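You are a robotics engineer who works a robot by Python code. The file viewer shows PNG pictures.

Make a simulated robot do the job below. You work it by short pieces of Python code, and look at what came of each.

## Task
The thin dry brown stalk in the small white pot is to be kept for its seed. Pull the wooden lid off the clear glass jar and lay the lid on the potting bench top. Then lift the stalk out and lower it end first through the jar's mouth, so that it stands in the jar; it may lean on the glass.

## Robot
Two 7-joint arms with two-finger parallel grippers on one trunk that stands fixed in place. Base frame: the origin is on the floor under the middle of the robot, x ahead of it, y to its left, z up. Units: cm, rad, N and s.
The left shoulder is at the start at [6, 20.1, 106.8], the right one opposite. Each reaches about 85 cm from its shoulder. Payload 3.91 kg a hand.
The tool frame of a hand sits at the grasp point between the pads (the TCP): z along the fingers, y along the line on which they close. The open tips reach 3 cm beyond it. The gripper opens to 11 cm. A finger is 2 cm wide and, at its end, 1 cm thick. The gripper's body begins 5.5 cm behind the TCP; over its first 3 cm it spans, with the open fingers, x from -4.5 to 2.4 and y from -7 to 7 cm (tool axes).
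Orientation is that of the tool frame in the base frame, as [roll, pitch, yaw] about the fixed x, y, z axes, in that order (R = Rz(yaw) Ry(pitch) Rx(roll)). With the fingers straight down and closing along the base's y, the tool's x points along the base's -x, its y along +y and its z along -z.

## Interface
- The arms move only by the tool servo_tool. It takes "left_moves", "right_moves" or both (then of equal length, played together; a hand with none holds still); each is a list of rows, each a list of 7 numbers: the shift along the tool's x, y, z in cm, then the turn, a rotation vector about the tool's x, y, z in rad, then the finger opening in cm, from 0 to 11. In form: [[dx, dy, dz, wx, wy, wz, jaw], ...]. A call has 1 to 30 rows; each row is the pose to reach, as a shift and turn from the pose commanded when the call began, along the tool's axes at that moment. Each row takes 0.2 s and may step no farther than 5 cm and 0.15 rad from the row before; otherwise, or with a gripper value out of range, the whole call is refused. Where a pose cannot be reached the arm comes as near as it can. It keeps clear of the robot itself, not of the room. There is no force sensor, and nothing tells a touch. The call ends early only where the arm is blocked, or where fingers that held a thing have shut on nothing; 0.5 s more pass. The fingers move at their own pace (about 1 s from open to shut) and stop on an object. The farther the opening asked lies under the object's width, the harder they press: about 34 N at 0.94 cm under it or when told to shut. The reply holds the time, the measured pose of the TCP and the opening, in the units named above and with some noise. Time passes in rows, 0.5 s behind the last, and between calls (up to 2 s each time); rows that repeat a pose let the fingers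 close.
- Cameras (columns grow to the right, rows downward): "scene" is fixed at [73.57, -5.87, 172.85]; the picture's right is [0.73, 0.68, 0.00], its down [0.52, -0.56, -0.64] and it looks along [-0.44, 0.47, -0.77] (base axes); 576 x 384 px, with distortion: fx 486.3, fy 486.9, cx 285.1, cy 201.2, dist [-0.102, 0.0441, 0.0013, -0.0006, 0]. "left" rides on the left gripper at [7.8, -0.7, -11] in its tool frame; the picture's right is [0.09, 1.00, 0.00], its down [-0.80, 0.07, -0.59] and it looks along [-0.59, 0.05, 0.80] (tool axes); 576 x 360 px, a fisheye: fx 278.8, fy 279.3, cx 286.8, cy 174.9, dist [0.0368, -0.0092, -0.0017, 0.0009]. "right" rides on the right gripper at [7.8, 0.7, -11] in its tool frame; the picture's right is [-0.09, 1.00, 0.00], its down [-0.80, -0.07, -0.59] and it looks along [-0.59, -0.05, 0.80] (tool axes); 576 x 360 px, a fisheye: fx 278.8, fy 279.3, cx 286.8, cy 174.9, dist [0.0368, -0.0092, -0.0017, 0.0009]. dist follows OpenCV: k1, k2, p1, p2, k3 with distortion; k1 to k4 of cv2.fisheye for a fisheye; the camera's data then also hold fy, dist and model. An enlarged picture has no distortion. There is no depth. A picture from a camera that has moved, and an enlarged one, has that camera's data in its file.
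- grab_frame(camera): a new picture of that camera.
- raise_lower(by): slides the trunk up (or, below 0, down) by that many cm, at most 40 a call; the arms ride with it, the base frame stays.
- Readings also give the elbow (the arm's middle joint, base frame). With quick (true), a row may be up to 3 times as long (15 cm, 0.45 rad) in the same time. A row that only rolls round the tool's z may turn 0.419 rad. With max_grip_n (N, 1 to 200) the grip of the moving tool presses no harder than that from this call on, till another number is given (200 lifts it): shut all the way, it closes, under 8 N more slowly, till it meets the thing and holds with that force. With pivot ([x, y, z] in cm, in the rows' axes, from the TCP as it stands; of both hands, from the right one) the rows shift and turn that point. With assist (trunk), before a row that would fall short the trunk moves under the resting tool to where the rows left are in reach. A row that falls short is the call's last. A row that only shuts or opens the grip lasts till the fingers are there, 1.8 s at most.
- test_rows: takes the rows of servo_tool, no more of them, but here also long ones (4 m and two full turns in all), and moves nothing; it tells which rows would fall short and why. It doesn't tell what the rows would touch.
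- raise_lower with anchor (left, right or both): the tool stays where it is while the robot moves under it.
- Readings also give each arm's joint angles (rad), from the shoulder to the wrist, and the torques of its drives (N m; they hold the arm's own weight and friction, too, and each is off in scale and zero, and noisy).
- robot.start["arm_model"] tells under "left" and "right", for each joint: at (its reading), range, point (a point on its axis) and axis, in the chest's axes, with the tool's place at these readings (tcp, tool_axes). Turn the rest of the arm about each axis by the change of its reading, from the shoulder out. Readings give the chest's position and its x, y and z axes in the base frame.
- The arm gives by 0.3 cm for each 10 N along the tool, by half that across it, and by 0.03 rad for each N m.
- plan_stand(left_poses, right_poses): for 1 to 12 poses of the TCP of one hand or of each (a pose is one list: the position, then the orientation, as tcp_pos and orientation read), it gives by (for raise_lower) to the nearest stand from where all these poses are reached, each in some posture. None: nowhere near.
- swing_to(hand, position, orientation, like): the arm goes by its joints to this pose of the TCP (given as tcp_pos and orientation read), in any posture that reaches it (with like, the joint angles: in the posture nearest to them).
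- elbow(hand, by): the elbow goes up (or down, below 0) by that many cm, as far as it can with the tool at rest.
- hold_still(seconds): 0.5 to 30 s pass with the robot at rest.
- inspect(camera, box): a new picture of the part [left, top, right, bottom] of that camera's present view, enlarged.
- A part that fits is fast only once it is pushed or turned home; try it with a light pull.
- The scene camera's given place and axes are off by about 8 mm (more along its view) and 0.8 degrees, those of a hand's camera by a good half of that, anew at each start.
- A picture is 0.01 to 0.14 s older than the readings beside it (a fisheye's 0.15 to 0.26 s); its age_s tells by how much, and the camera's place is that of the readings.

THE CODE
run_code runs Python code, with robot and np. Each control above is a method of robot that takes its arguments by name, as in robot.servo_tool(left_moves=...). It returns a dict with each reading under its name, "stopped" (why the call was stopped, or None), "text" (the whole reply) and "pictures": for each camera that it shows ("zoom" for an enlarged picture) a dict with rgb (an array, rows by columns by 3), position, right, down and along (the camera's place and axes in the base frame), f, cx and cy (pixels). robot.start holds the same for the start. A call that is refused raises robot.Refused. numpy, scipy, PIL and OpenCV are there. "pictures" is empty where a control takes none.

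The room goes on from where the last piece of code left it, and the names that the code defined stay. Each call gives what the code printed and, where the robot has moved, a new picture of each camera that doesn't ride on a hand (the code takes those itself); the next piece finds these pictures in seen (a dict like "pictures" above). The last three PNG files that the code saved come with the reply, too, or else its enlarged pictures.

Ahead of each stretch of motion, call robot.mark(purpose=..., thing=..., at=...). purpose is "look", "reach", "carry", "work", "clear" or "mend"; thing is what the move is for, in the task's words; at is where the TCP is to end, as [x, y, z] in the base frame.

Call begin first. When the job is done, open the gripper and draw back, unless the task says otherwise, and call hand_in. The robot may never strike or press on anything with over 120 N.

Request:
begin()

```text
The code runs in /workdir/runs/start0.
t: 0.0
left_tcp_pos: [30.83, 32.22, 129.58]
left_orientation: [-3.141, 0.002, -3.141]
left_grip_width: 11.0
left_joint angles: [1.117, -0.255, 0.908, 1.318, -0.148, 1.899, -0.271]
left_joint torques: [-1.4, -4.65, 0.48, -6.11, 0.02, -0.01, -0.03]
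left_elbow: [2.34, 24.41, 140.15]
right_tcp_pos: [37.75, 2.13, 123.41]
right_orientation: [-3.14, -0.002, -3.141]
right_grip_width: 11.0
right_joint angles: [-0.829, 0.461, -0.019, 1.204, -0.232, 1.731, 0.803]
right_joint torques: [-3.64, -9.29, 1.24, -6.61, 0.03, -0.03, 0.09]
right_elbow: [16.1, -20.29, 139.14]
trunk travel left (down, up): [-51.2, 7.8]
chest position: [0.01, 0.05, 106.8]
chest axes: [[1.0, 0.0, -0.0011], [0.0, 1.0, -0.0006], [0.0011, 0.0006, 1.0]]
at 0 s; pictures: scene
```

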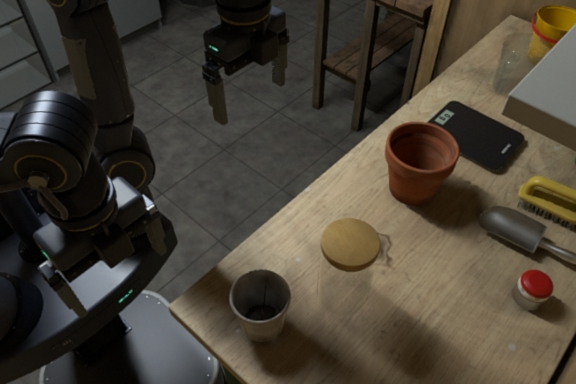

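```python
print(robot.start.keys())
print(robot.start['arm_model'])
from PIL import Image
import cv2
P={}
for c in ['scene','left','right']:
    r=robot.grab_frame(camera=c)
    p=r['pictures'][c]
    P[c]=p
    print({k:v for k,v in p.items() if k!='rgb'})
    im=Image.fromarray(p['rgb']); im=im.resize((im.width*2,im.height*2),Image.LANCZOS); im.save(c+'.png')
```

```text
dict_keys(['stopped', 'text', 't', 'left_tcp_pos', 'left_orientation', 'left_grip_width', 'left_joint angles', 'left_joint torques', 'left_elbow', 'right_tcp_pos', 'right_orientation', 'right_grip_width', 'right_joint angles', 'right_joint torques', 'right_elbow', 'trunk travel left (down, up)', 'chest position', 'chest axes', 'pictures', 'arm_model'])
{'left': {'at': [1.11701, -0.25429, 0.90705, 1.31842, -0.14818, 1.89857, -0.27105], 'range': [[-2.25147, 2.25147], [-1.46608, 2.05949], [-2.56563, 2.56563], [0.03491, 2.6529], [-2.86234, 2.86234], [-2.00713, 2.00713], [-3.00197, 3.00197]], 'point': [[5.9, 14.56, -15.08], [5.88, 20.07, 0.04], [4.75, 21.28, 10.05], [2.12, 24.09, 33.39], [11.21, 26.63, 36.64], [30.53, 32.03, 43.54], [30.56, 32.02, 36.54]], 'axis': [[-0.001, 0.3423, 0.9396], [-0.8986, 0.4119, -0.1511], [0.1114, -0.1188, -0.9867], [-0.2193, 0.9654, -0.141], [-0.9108, -0.2544, -0.3253], [-0.2686, 0.9633, -0.0014], [-0.0037, 0.0005, 1.0]], 'slides': [False, False, False, False, False, False, False], 'tcp': [30.61, 32.02, 23.04], 'tool_axes': [[-1.0, -0.0008, -0.0037], [-0.0008, 1.0, -0.0005], [0.0037, -0.0005, -1.0]]}, 'right': {'at': [-0.82868, 0.46042, -0.01885, 1.20358, -0.23265, 1.73154, 0.8032], 'range': [[-2.25147, 2.25147], [-1.46608, 2.05949], [-2.56563, 2.56563], [0.03491, 2.6529], [-2.86234, 2.86234], [-2.00713, 2.00713], [-3.00197, 3.00197]], 'point': [[5.9, -14.68, -15.1], [5.88, -20.21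, 0.02], [8.92, -20.21, 9.69], [16.0, -20.22, 32.27], [22.84, -13.13, 33.88], [37.39, 1.93, 37.3], [37.39, 1.94, 30.3]], 'axis': [[0.001, 0.3435, -0.9392], [-0.7373, 0.6348, 0.2314], [0.2992, -0.0002, 0.9542], [-0.7257, 0.6493, 0.2277], [0.6857, 0.7098, 0.1614], [-0.7192, 0.6948, 0.0001], [0.0008, 0.001, -1.0]], 'slides': [False, False, False, False, False, False, False], 'tcp': [37.41, 1.95, 16.8], 'tool_axes': [[-1.0, 0.0005, -0.0008], [0.0005, 1.0, 0.001], [0.0008, 0.001, -1.0]]}}
{'position': array([ 73.57,  -5.87, 172.85]), 'right': array([0.7307, 0.6827, 0.    ]), 'down': array([ 0.5229, -0.5596, -0.643 ]), 'along': array([-0.439 ,  0.4698, -0.7659]), 'f': 486.3, 'cx': 285.1, 'cy': 201.2, 'fy': 486.9, 'dist': array([-0.102 ,  0.0441,  0.0013, -0.0006,  0.    ]), 'model': 'radial', 'age_s': 0.019}
{'position': array([ 22.87,  31.48, 140.6 ]), 'right': array([-0.0904,  0.9959, -0.0016]), 'down': array([0.8001, 0.0735, 0.5953]), 'along': array([ 0.5929,  0.0526, -0.8035]), 'f': 278.8, 'cx': 286.8, 'cy': 174.9, 'fy': 279.3, 'dist': array([ 0.0368, -0.0092, -0.0017,  0.0009]), 'model': 'fisheye', 'age_s': 0.217}
{'position': array([ 29.79,   3.01, 134.47]), 'right': array([ 8.760e-02,  9.962e-01, -5.000e-04]), 'down': array([ 0.802 , -0.0703,  0.5932]), 'along': array([ 0.5909, -0.0523, -0.805 ]), 'f': 278.8, 'cx': 286.8, 'cy': 174.9, 'fy': 279.3, 'dist': array([ 0.0368, -0.0092, -0.0017,  0.0009]), 'model': 'fisheye', 'age_s': 0.206}
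at 0 s; pictures: scene.png, left.png, right.png
```

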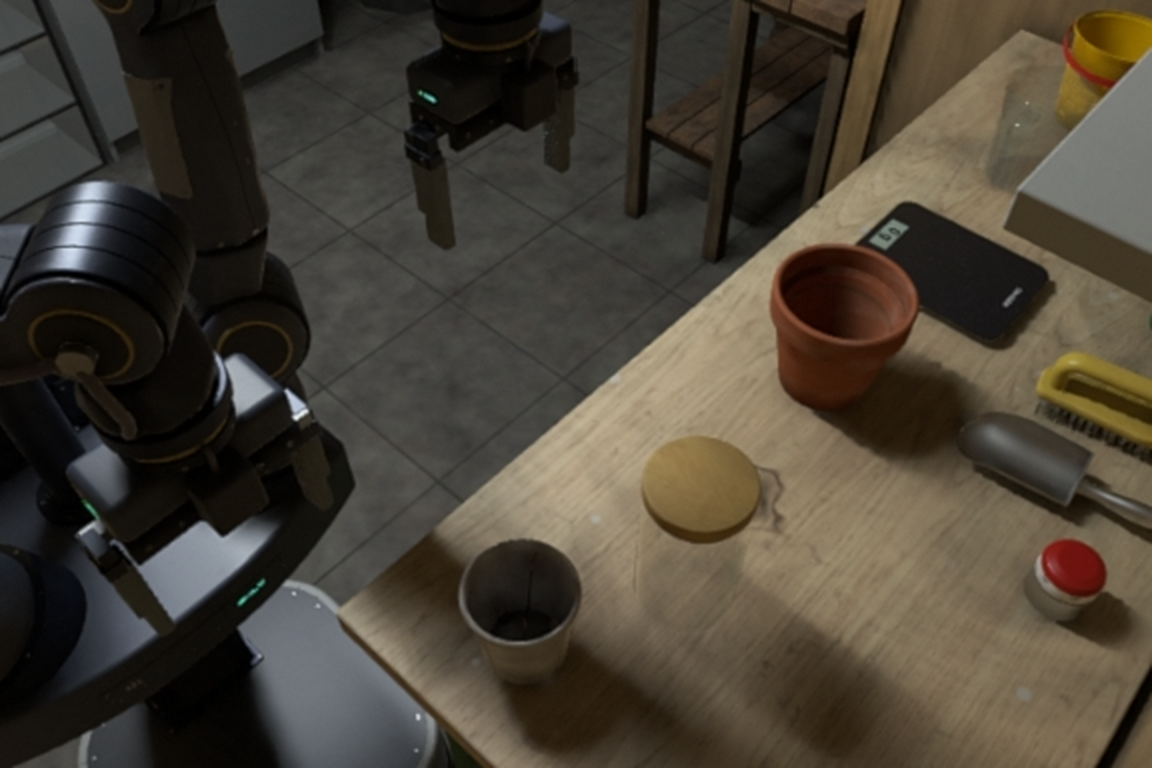

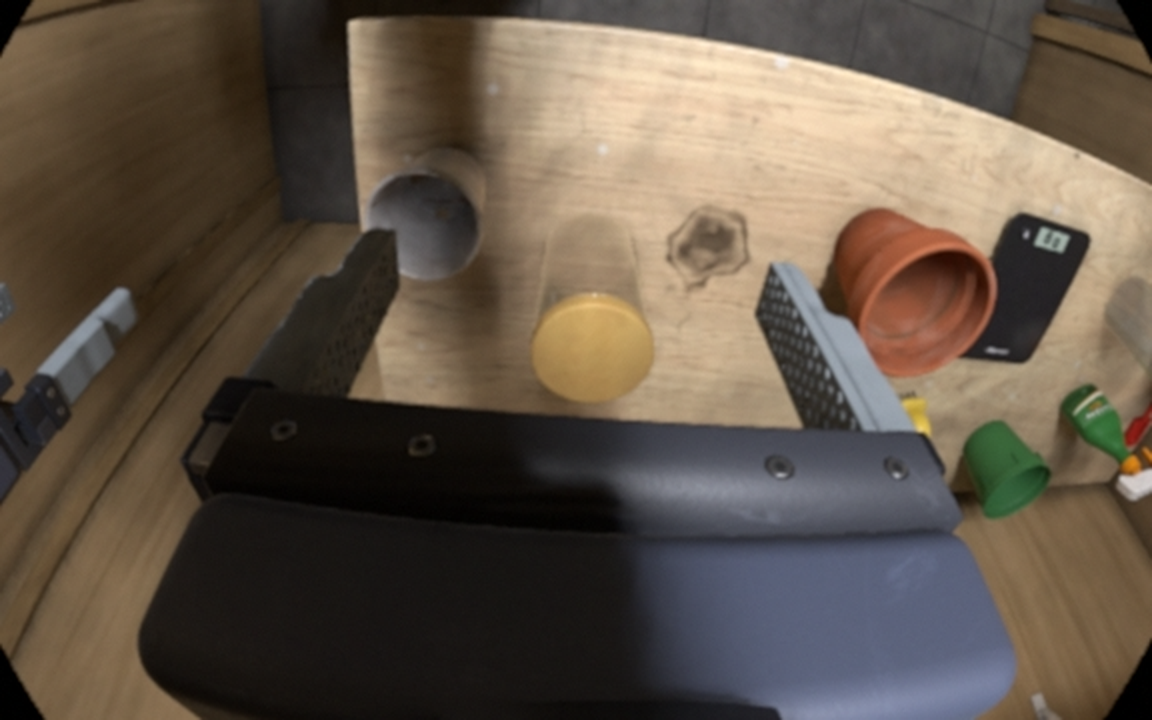

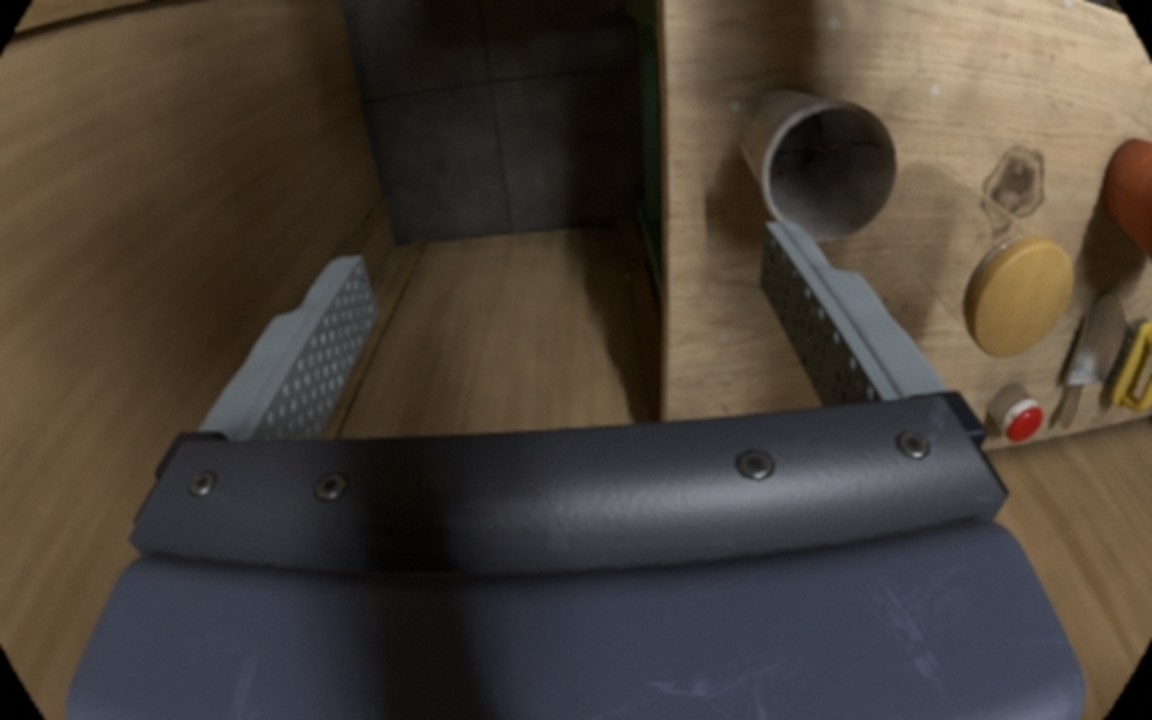

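```python
Z={}
def zoom(c,box,name):
    r=robot.inspect(camera=c,box=box)
    p=r['pictures']['zoom']
    Z[name]=p
    Image.fromarray(p['rgb']).save(name+'.png')
    print(name,p['rgb'].shape,{k:v for k,v in p.items() if k!='rgb'})
    return p
zoom('scene',[210,245,310,355],'s_pot')
zoom('left',[170,60,260,150],'l_pot')
zoom('right',[355,30,460,130],'r_pot')
```

```text
s_pot (384, 576, 3) {'position': array([ 73.57,  -5.87, 172.85]), 'right': array([0.7307, 0.6827, 0.    ]), 'down': array([ 0.5229, -0.5596, -0.643 ]), 'along': array([-0.439 ,  0.4698, -0.7659]), 'f': 1676.0, 'cx': 375.4, 'cy': -151.1, 'age_s': 0.019}
l_pot (576, 576, 3) {'position': array([ 22.87,  31.48, 140.6 ]), 'right': array([-0.0904,  0.9959, -0.0016]), 'down': array([0.8001, 0.0735, 0.5953]), 'along': array([ 0.5929,  0.0526, -0.8035]), 'f': 1551.7, 'cx': 726.0, 'cy': 714.0, 'age_s': 0.217}
r_pot (576, 576, 3) {'position': array([ 29.79,   3.01, 134.47]), 'right': array([ 8.760e-02,  9.962e-01, -5.000e-04]), 'down': array([ 0.802 , -0.0703,  0.5932]), 'along': array([ 0.5909, -0.0523, -0.805 ]), 'f': 1087.3, 'cx': -273.4, 'cy': 732.1, 'age_s': 0.206}
at 0 s; pictures: s_pot.png, l_pot.png, r_pot.png
```

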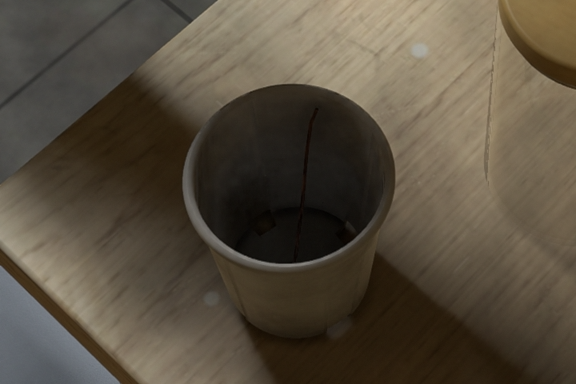

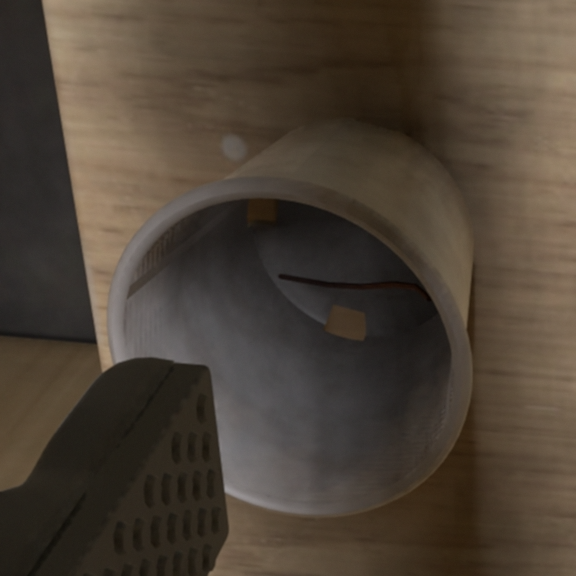

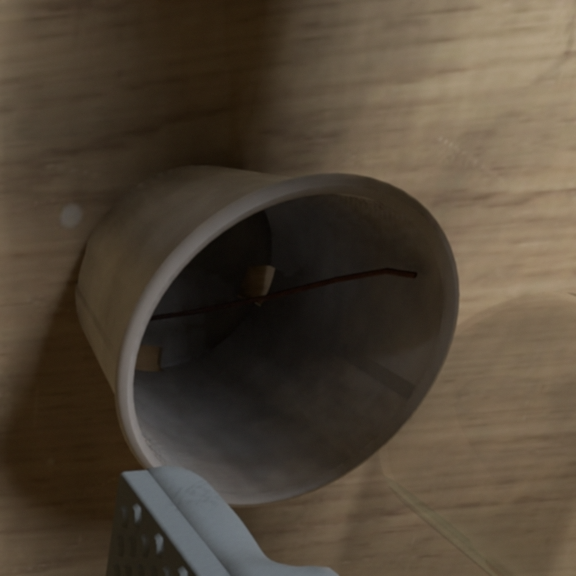

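```python
zoom('scene',[290,205,410,335],'s_jar')
zoom('left',[240,95,350,210],'l_jar')
zoom('right',[430,70,550,190],'r_jar')
```

```text
s_jar (384, 576, 3) {'position': array([ 73.57,  -5.87, 172.85]), 'right': array([0.7307, 0.6827, 0.    ]), 'down': array([ 0.5229, -0.5596, -0.643 ]), 'along': array([-0.439 ,  0.4698, -0.7659]), 'f': 1419.0, 'cx': 96.1, 'cy': -11.2, 'age_s': 0.019}
l_jar (576, 576, 3) {'position': array([ 22.87,  31.48, 140.6 ]), 'right': array([-0.0904,  0.9959, -0.0016]), 'down': array([0.8001, 0.0735, 0.5953]), 'along': array([ 0.5929,  0.0526, -0.8035]), 'f': 1351.6, 'cx': 245.5, 'cy': 402.6, 'age_s': 0.217}
r_jar (576, 576, 3) {'position': array([ 29.79,   3.01, 134.47]), 'right': array([ 8.760e-02,  9.962e-01, -5.000e-04]), 'down': array([ 0.802 , -0.0703,  0.5932]), 'along': array([ 0.5909, -0.0523, -0.805 ]), 'f': 672.5, 'cx': -376.1, 'cy': 451.8, 'age_s': 0.206}
at 0 s; pictures: s_jar.png, l_jar.png, r_jar.png
```

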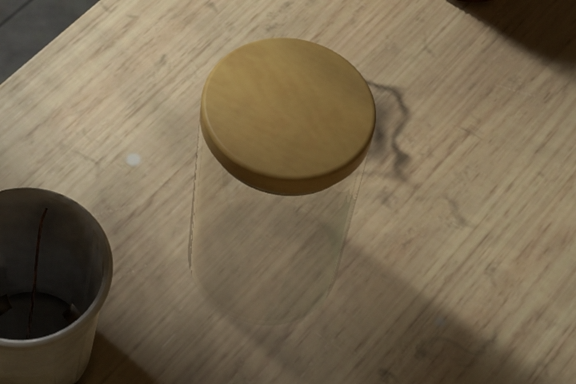

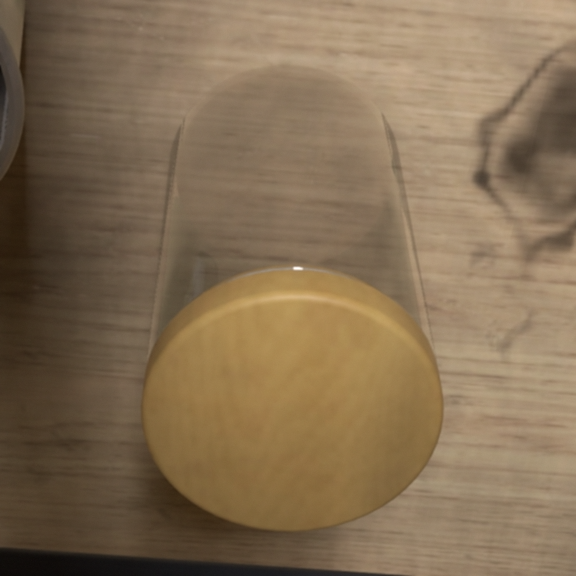

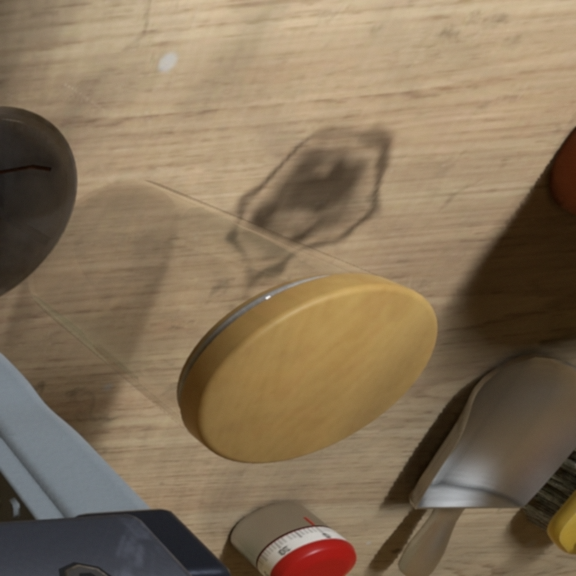

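```python
from scipy.optimize import least_squares
from scipy.spatial.transform import Rotation as Rot
def ray(p,u,v):
    fx=p['f']; fy=p.get('fy',fx)
    K=np.array([[fx,0,p['cx']],[0,fy,p['cy']],[0,0,1.]])
    pt=np.array([[[u,v]]],float)
    m=p.get('model')
    if m=='fisheye': x,y=cv2.fisheye.undistortPoints(pt,K,np.array(p['dist'],float))[0,0]
    elif m=='radial': x,y=cv2.undistortPoints(pt,K,np.array(p['dist'],float))[0,0]
    else: x,y=(u-p['cx'])/fx,(v-p['cy'])/fy
    d=x*np.array(p['right'])+y*np.array(p['down'])+np.array(p['along'])
    return np.array(p['position'],float),d/np.linalg.norm(d)
def proj(p,X):
    X=np.atleast_2d(X)-np.array(p['position'])
    c=np.stack([X@np.array(p['right']),X@np.array(p['down']),X@np.array(p['along'])],1)
    fx=p['f']; fy=p.get('fy',fx); m=p.get('model')
    K=np.array([[fx,0,p['cx']],[0,fy,p['cy']],[0,0,1.]])
    if m=='fisheye':
        r=np.hypot(c[:,0],c[:,1]); th=np.arctan2(r,c[:,2]); k=p['dist']
        td=th*(1+k[0]*th**2+k[1]*th**4+k[2]*th**6+k[3]*th**8)
        return np.stack([fx*td*c[:,0]/r+p['cx'],fy*td*c[:,1]/r+p['cy']],1)
    if m=='radial':
        return cv2.projectPoints(c,np.zeros(3),np.zeros(3),K,np.array(p['dist'],float))[0][:,0]
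    return np.stack([fx*c[:,0]/c[:,2]+p['cx'],fy*c[:,1]/c[:,2]+p['cy']],1)
def tri(rays):
    A=np.zeros((3,3));b=np.zeros(3)
    for o,d in rays:
        M=np.eye(3)-np.outer(d,d);A+=M;b+=M@o
    X=np.linalg.solve(A,b)
    return X,[round(float(np.linalg.norm(np.cross(X-o,d))),2) for o,d in rays]
def onz(p,u,v,z):
    o,d=ray(p,u,v); return o+d*(z-o[2])/d[2]
np.set_printoptions(precision=2,suppress=True)
print('spot near pot',tri([ray(Z['s_pot'],211,298),ray(Z['l_pot'],234,147),ray(Z['r_pot'],71,215)]))
print('spot2',tri([ray(Z['s_jar'],133,160),ray(P['left'],301,75),ray(Z['r_jar'],168,62)]))
print('spot3',tri([ray(P['scene'],307,189.5),ray(P['left'],390.5,31.5),ray(P['right'],534,2)]))
print('corner',tri([ray(P['scene'],169.5,305),ray(P['left'],174.5,10)]))
print('lid',tri([ray(Z['s_jar'],288,107),ray(Z['l_jar'],293,412),ray(Z['r_jar'],318,374)]))
print('stalk top',tri([ray(Z['s_pot'],317,108),ray(Z['r_pot'],416,275)]))
print('red',tri([ray(P['scene'],536,283),ray(P['right'],512,211)]))
```

```text
spot near pot (array([39.99, 16.43, 87.66]), [0.64, 0.04, 0.63])
spot2 (array([37.78, 35.67, 88.02]), [0.63, 0.19, 0.45])
spot3 (array([26.8 , 51.22, 88.43]), [0.61, 0.18, 0.45])
corner (array([26.32, 11.31, 88.17]), [0.32, 0.32])
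lid (array([ 49.22,  35.73, 105.62]), [0.59, 0.45, 0.18])
stalk top (array([40.51, 24.76, 97.82]), [0.52, 0.52])
red (array([77.38, 59.92, 93.18]), [0.87, 0.87])
at 0 s; pictures: none, as the robot has not moved
```

```python
from PIL import ImageDraw
def show(p,name,s=2,gam=0.6,pts=None,grid=50,lines=None):
    a=(255*(p['rgb']/255.)**gam).astype(np.uint8)
    im=Image.fromarray(a).resize((a.shape[1]*s,a.shape[0]*s),Image.BICUBIC)
    d=ImageDraw.Draw(im)
    if grid:
        for x in range(0,a.shape[1],grid):
            d.line([( (x+.5)*s,0),((x+.5)*s,8)],fill=(0,255,255)); d.text(((x+.5)*s+2,8),str(x),fill=(0,255,255))
            for y in range(0,a.shape[0],grid):
                d.ellipse([(x+.5)*s-1,(y+.5)*s-1,(x+.5)*s+1,(y+.5)*s+1],fill=(0,255,255))
        for y in range(0,a.shape[0],grid):
            d.text((2,(y+.5)*s),str(y),fill=(0,255,255))
    if pts is not None:
        for u,v in pts:
            d.ellipse([(u+.5)*s-1.5,(v+.5)*s-1.5,(u+.5)*s+1.5,(v+.5)*s+1.5],fill=(255,0,0))
    if lines is not None:
        for L in lines:
            d.line([((u+.5)*s,(v+.5)*s) for u,v in L],fill=(0,255,0))
    im.save(name+'.png')
for n in ['s_pot','l_pot','r_pot']: show(Z[n],n+'b')
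```

```text
at 0 s; pictures: s_potb.png, l_potb.png, r_potb.png
```

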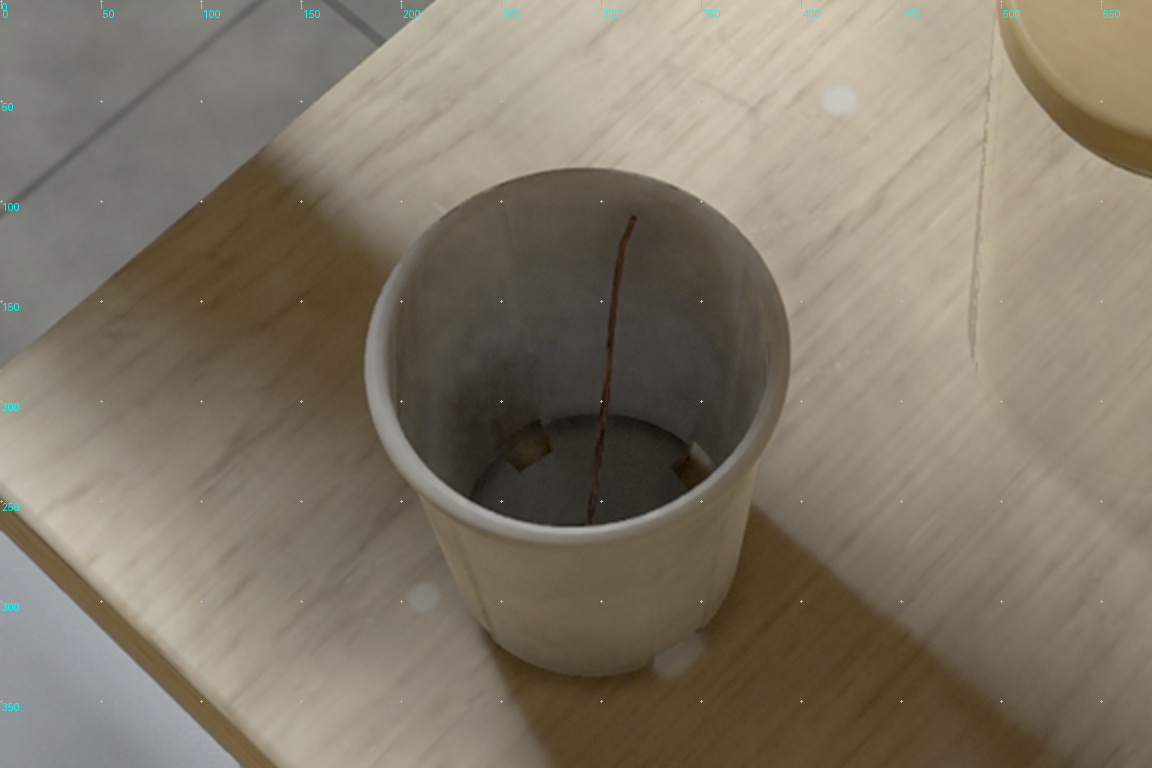

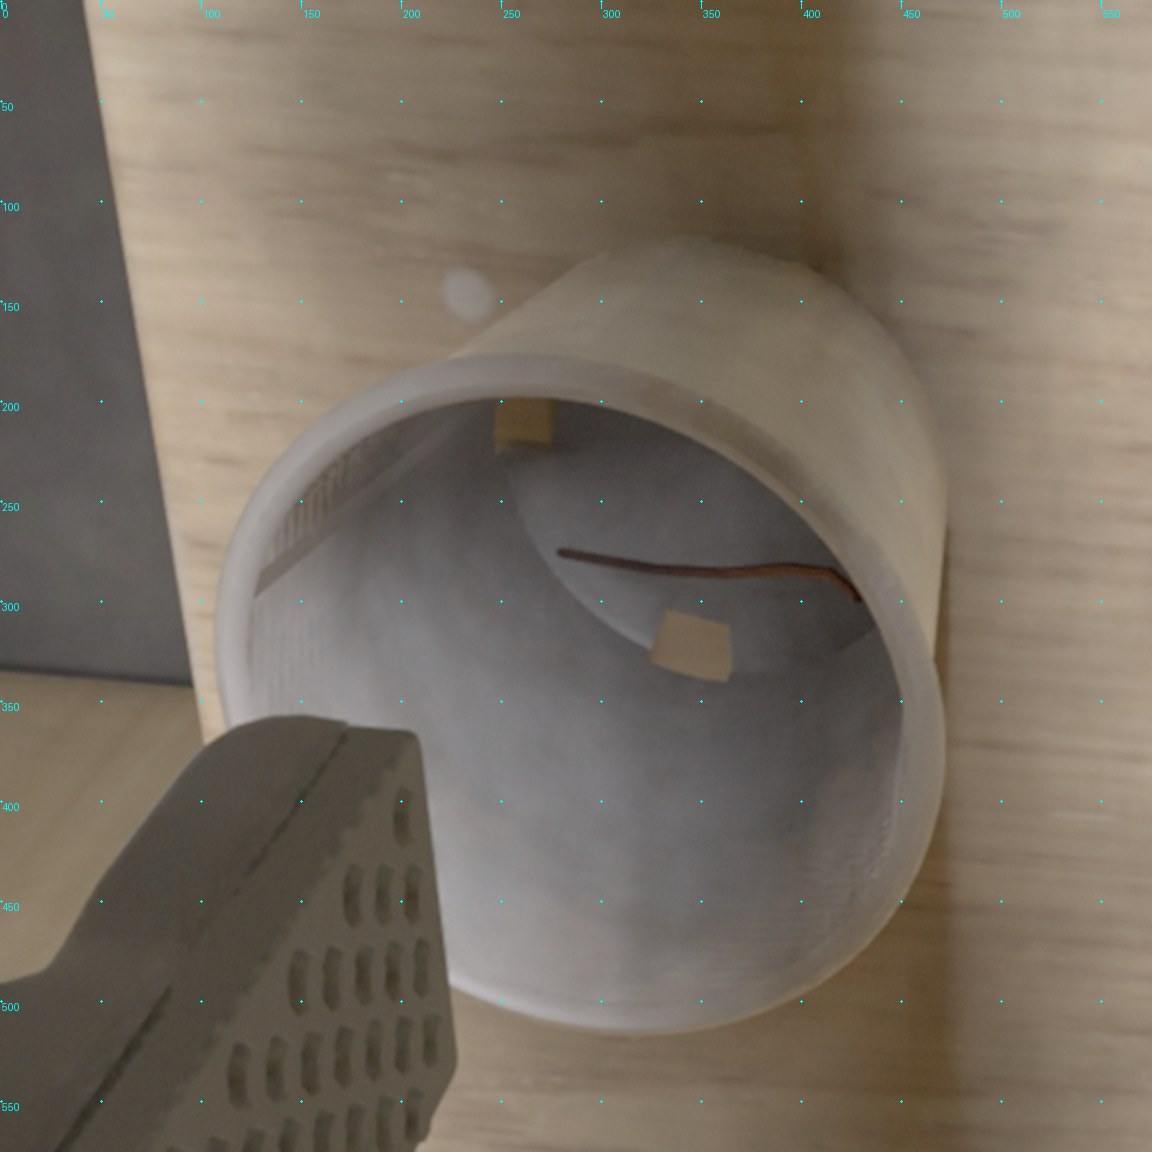

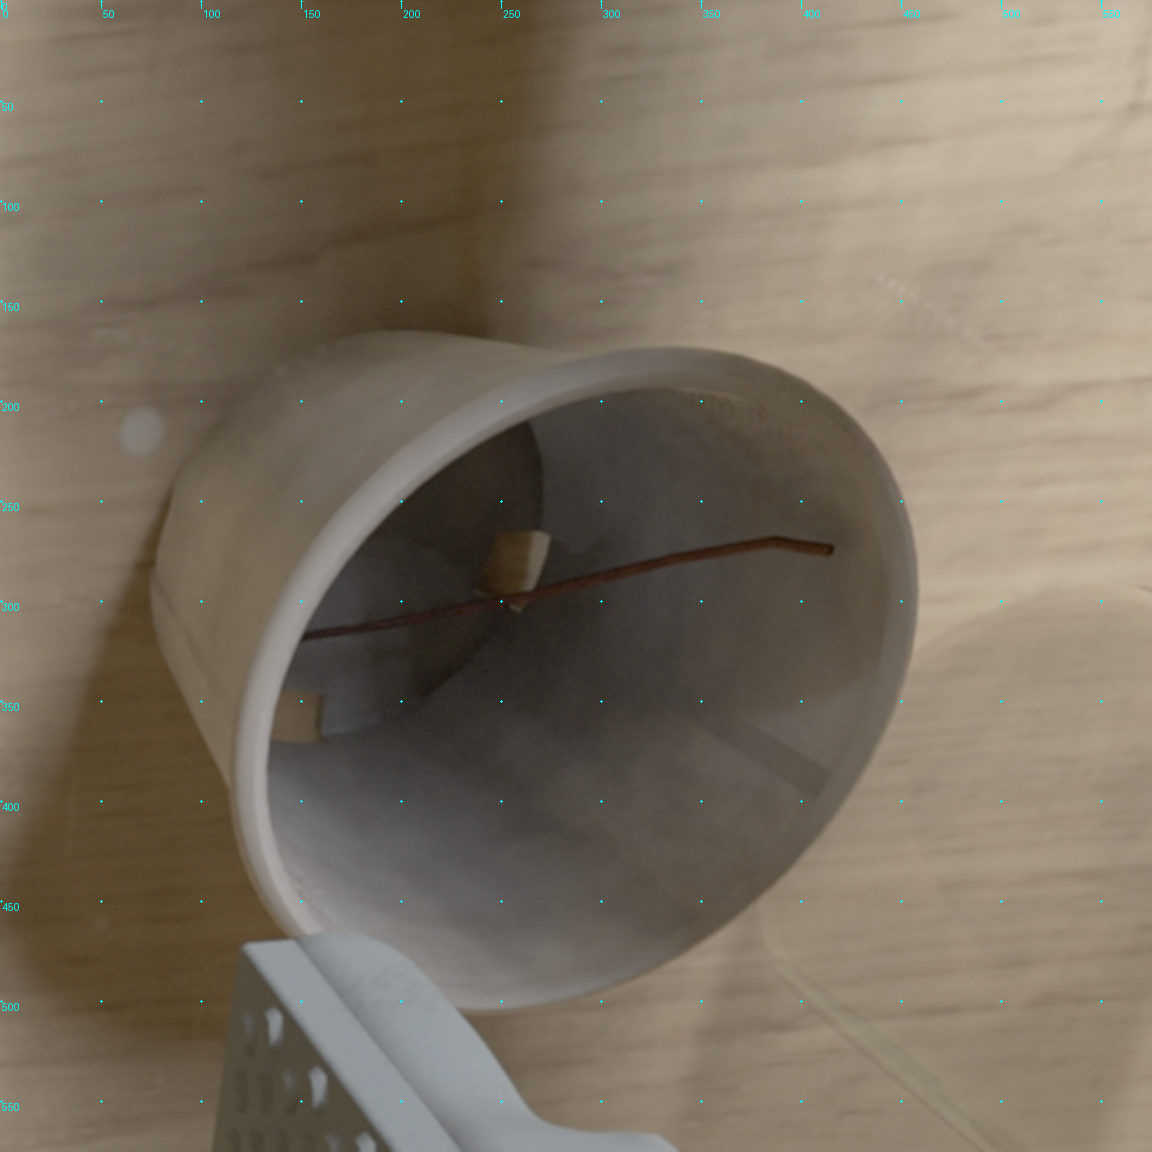

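```python
for n in ['s_jar','l_jar','r_jar']: show(Z[n],n+'b',gam=0.8)
```

```text
at 0 s; pictures: s_jarb.png, l_jarb.png, r_jarb.png
```

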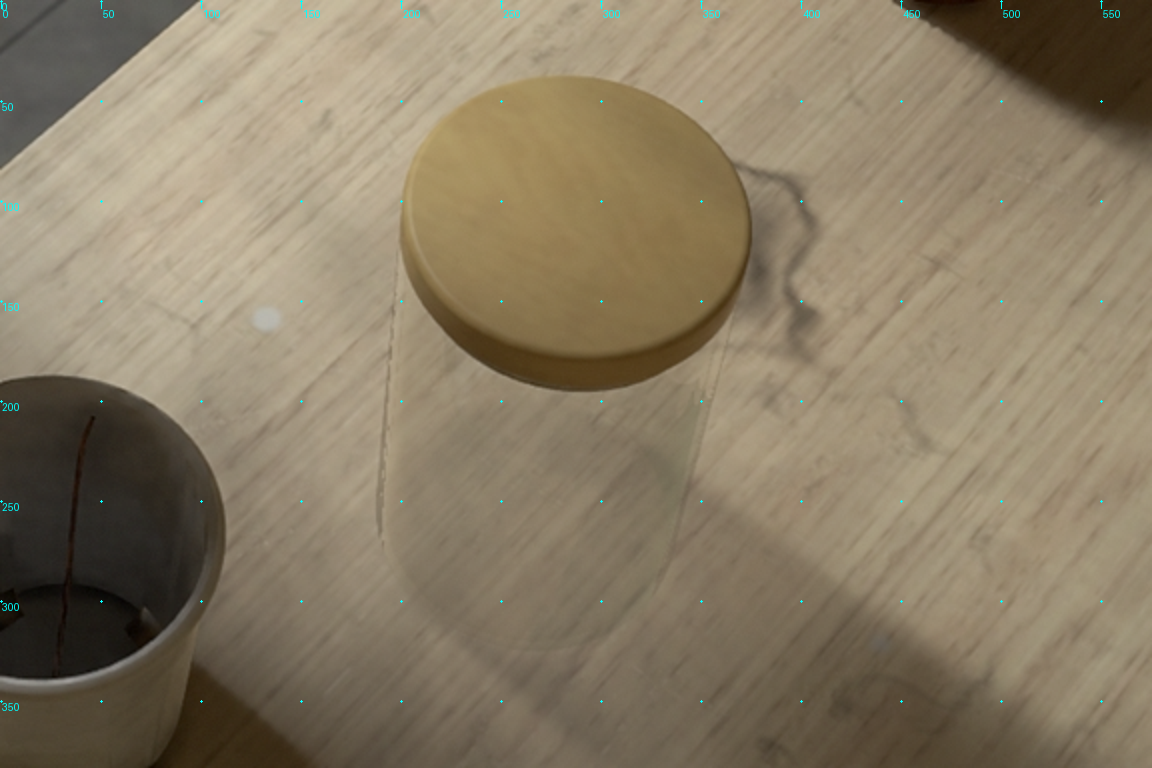

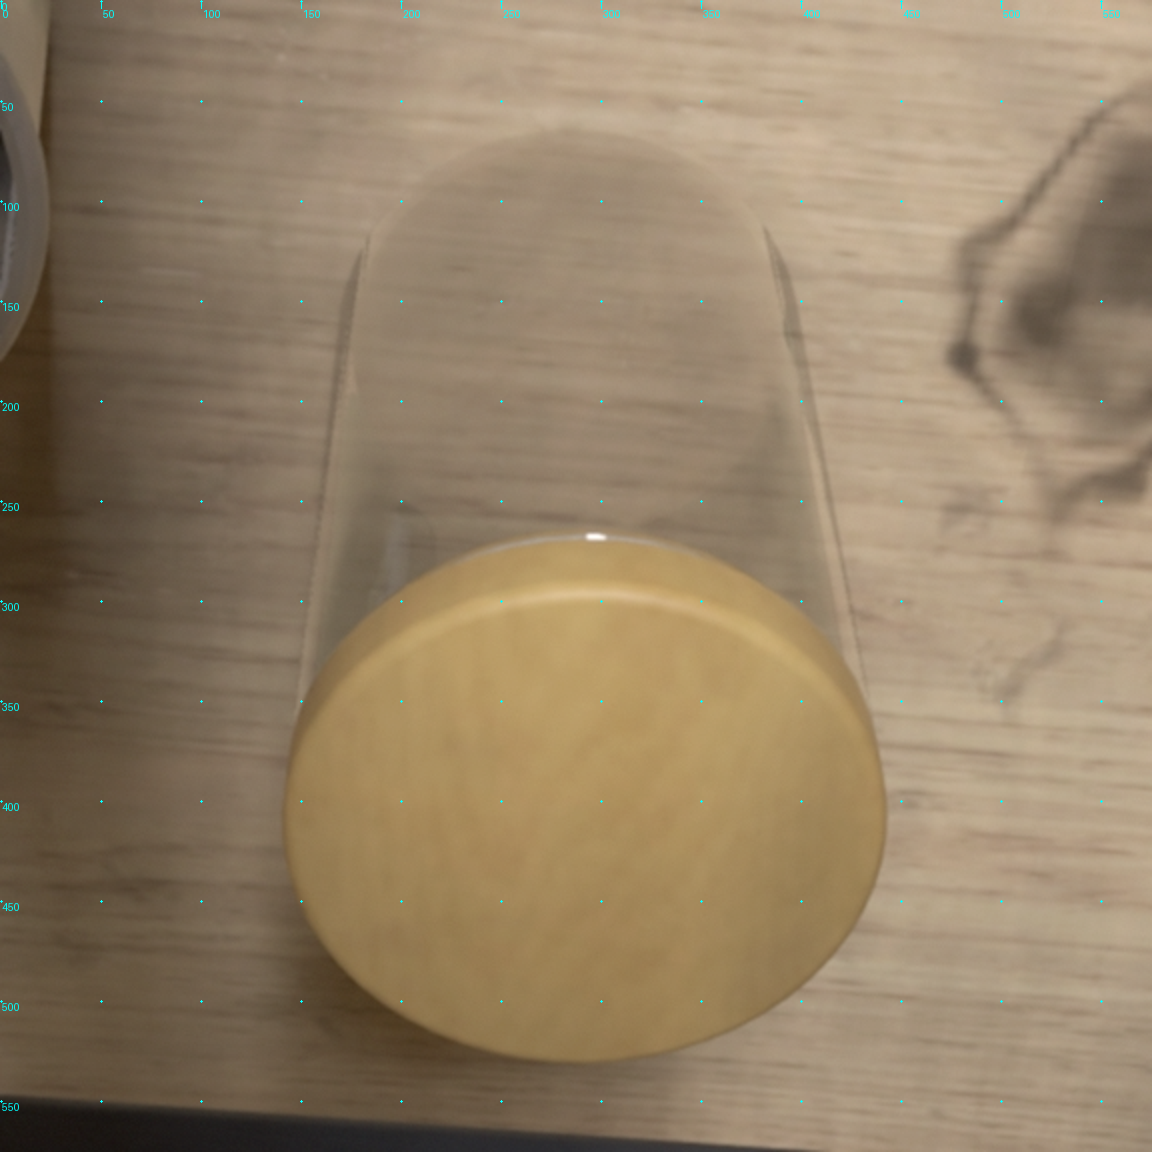

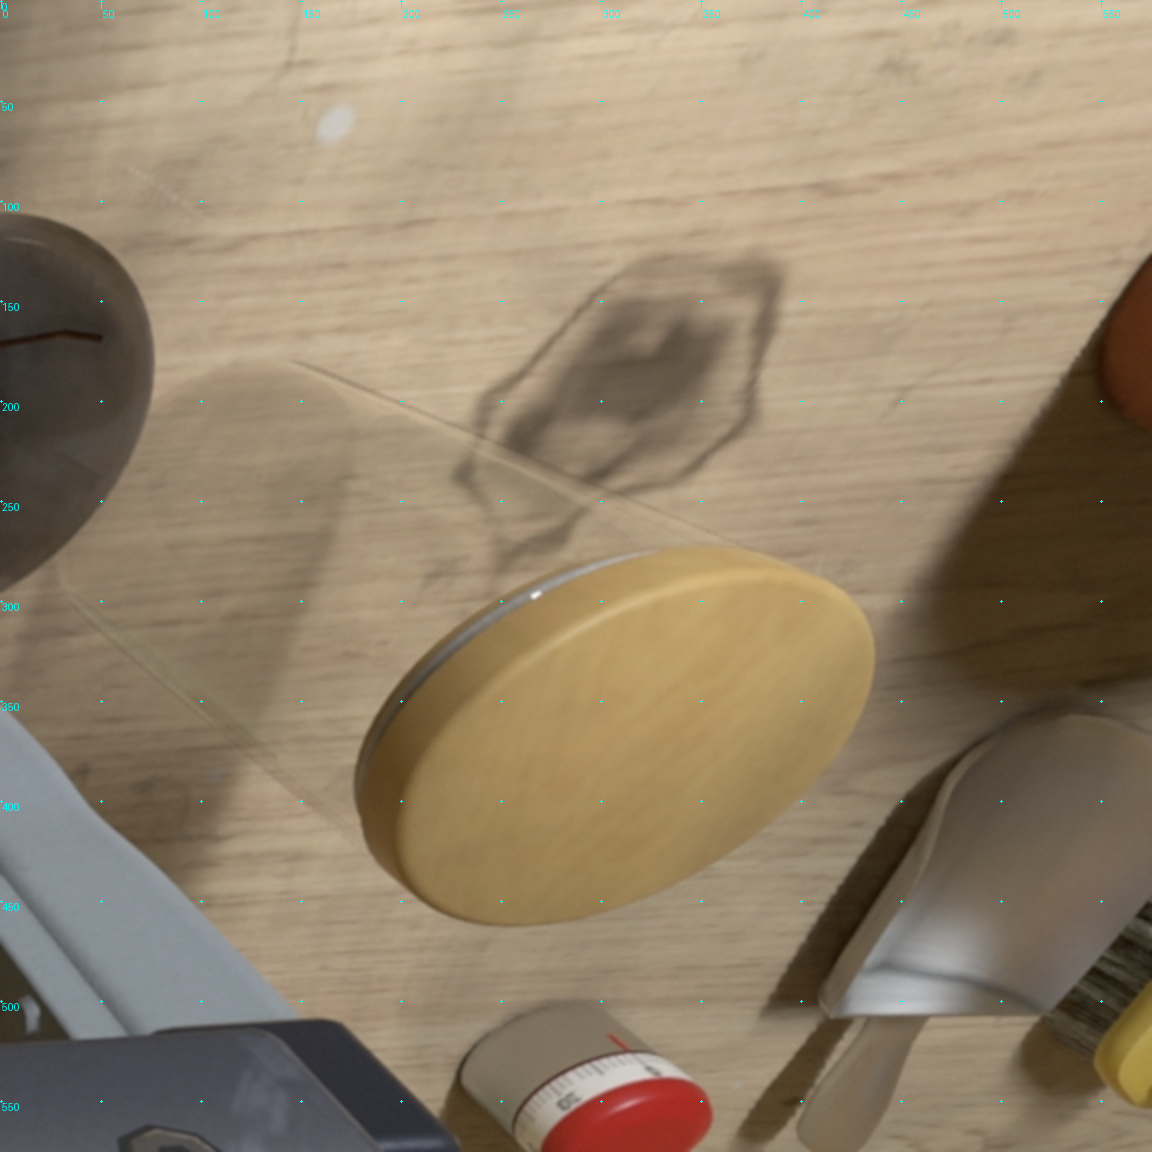

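```python
S=robot.start
def Rm(o): return Rot.from_euler('xyz',o).as_matrix()
def tipcorners(pos,ori,w):
    R=Rm(ori); L=[]
    for s in (-1,1):
        c=[np.array(pos)+R@np.array([x,s*(w/2+y),3]) for x,y in [(-1,0),(1,0),(1,1),(-1,1),(-1,0)]]
        L.append(np.array(c))
    return L
zoom('scene',[195,50,315,130],'s_lf')
zoom('scene',[30,205,195,325],'s_rf')
zoom('scene',[160,170,340,330],'s_edge')
show(Z['s_lf'],'a',lines=[proj(Z['s_lf'],c) for c in tipcorners(S['left_tcp_pos'],S['left_orientation'],11)])
show(Z['s_rf'],'b',lines=[proj(Z['s_rf'],c) for c in tipcorners(S['right_tcp_pos'],S['right_orientation'],11)])
show(Z['s_edge'],'c')
```

```text
s_lf (384, 576, 3) {'position': array([ 73.57,  -5.87, 172.85]), 'right': array([0.73, 0.68, 0.  ]), 'down': array([ 0.52, -0.56, -0.64]), 'along': array([-0.44,  0.47, -0.77]), 'f': 2281.1, 'cx': 431.1, 'cy': 718.5, 'age_s': 0.019}
s_rf (384, 576, 3) {'position': array([ 73.57,  -5.87, 172.85]), 'right': array([0.73, 0.68, 0.  ]), 'down': array([ 0.52, -0.56, -0.64]), 'along': array([-0.44,  0.47, -0.77]), 'f': 1512.6, 'cx': 837.2, 'cy': -11.7, 'age_s': 0.019}
s_edge (384, 576, 3) {'position': array([ 73.57,  -5.87, 172.85]), 'right': array([0.73, 0.68, 0.  ]), 'down': array([ 0.52, -0.56, -0.64]), 'along': array([-0.44,  0.47, -0.77]), 'f': 1155.6, 'cx': 372.6, 'cy': 74.5, 'age_s': 0.019}
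at 0 s; pictures: a.png, b.png, c.png
```

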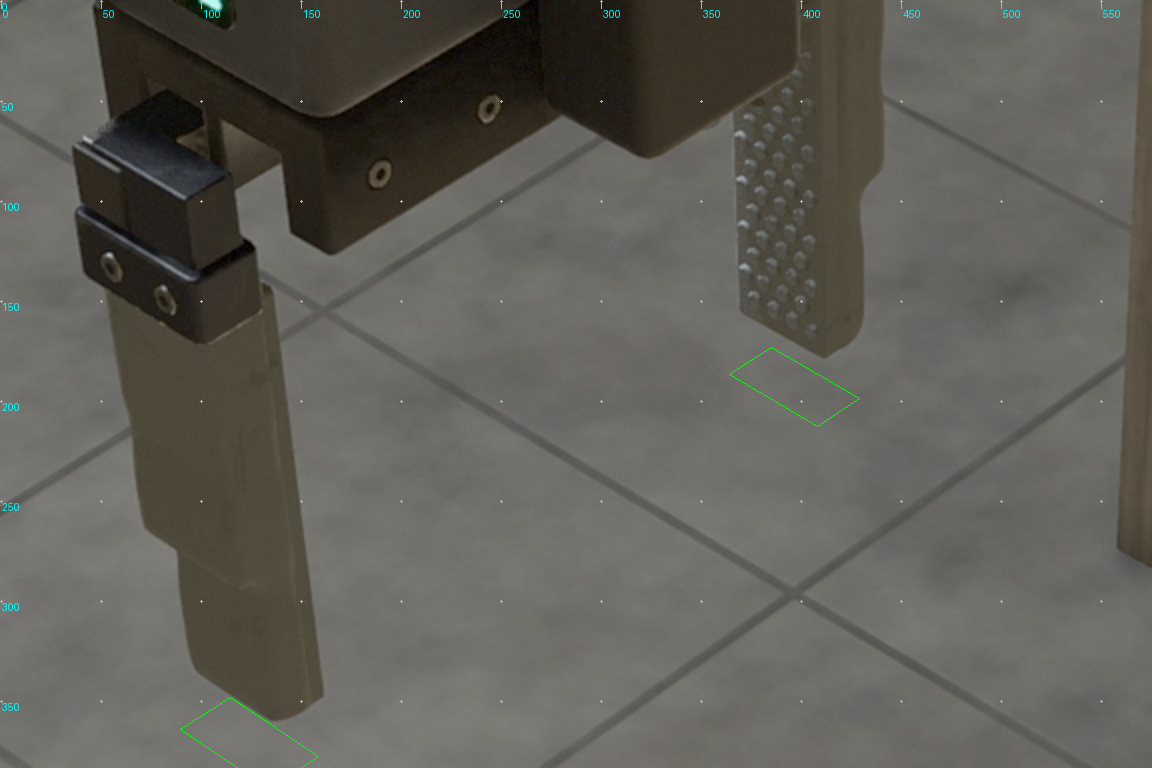

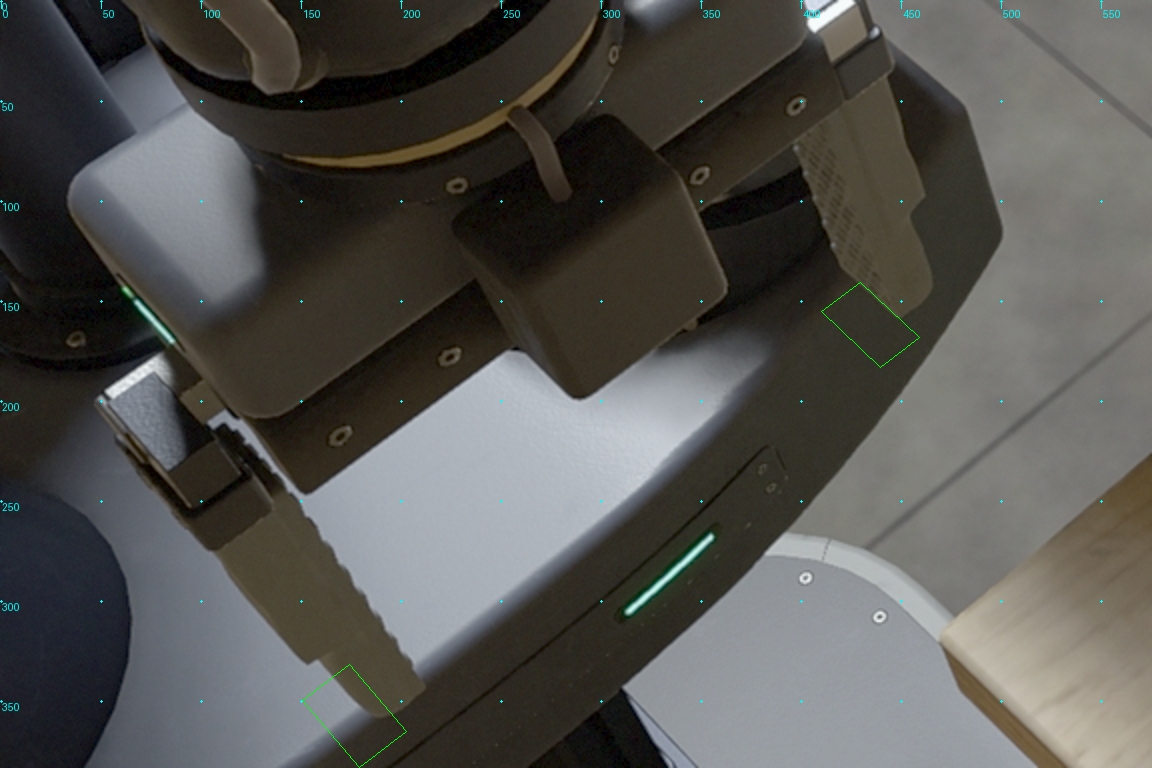

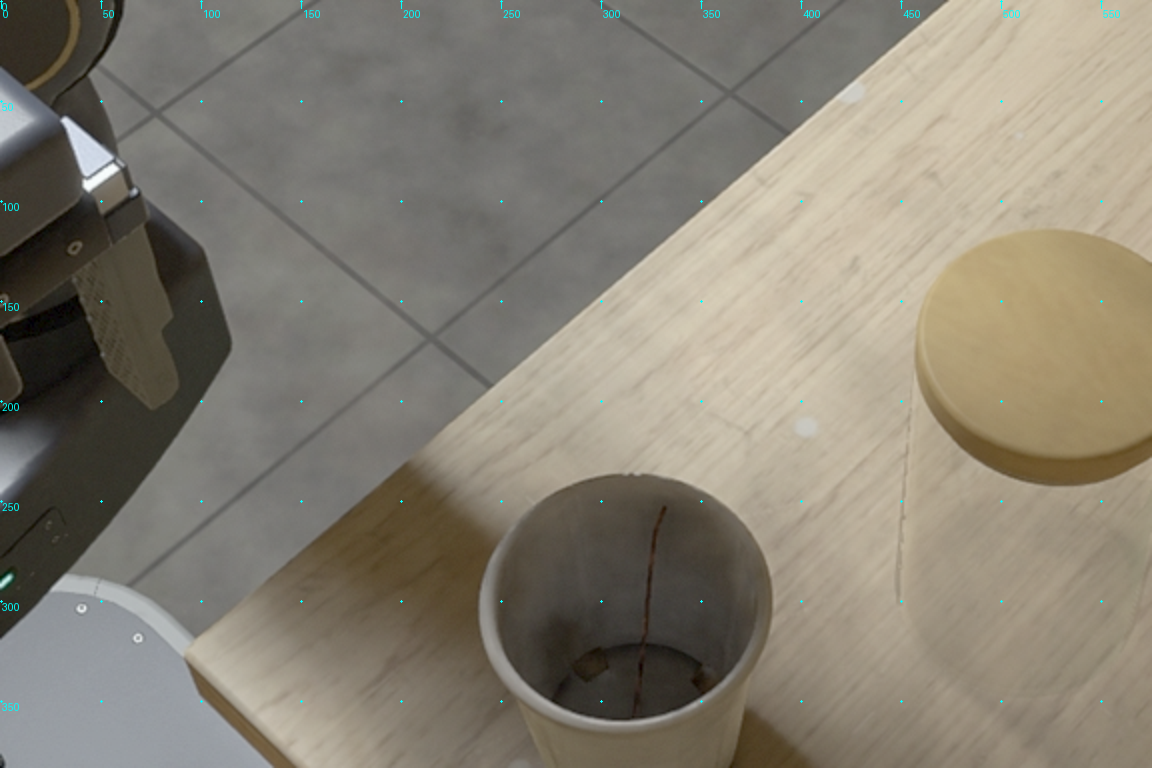

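```python
def zq(c,box,name):
    r=robot.inspect(camera=c,box=[int(b) for b in box]); p=r['pictures']['zoom']; p['cam']=c; Z[name]=p; return p
ims=[]
for c,h,boxes in [('left','left',[[150,95,230,175],[360,110,440,190]]),('right','right',[[135,105,215,185],[360,90,440,170]])]:
    row=[]
    for i,b in enumerate(boxes):
        n=f'{c[0]}_f{i}'; p=zq(c,b,n)
        show(p,'tmp',s=1,lines=[proj(p,cc) for cc in tipcorners(S[h+'_tcp_pos'],S[h+'_orientation'],11)])
        row.append(np.array(Image.open('tmp.png')))
    Image.fromarray(np.hstack(row)).save(c+'_f.png')
import os; os.remove('tmp.png')
```

```text
at 0 s; pictures: left_f.png, right_f.png
```

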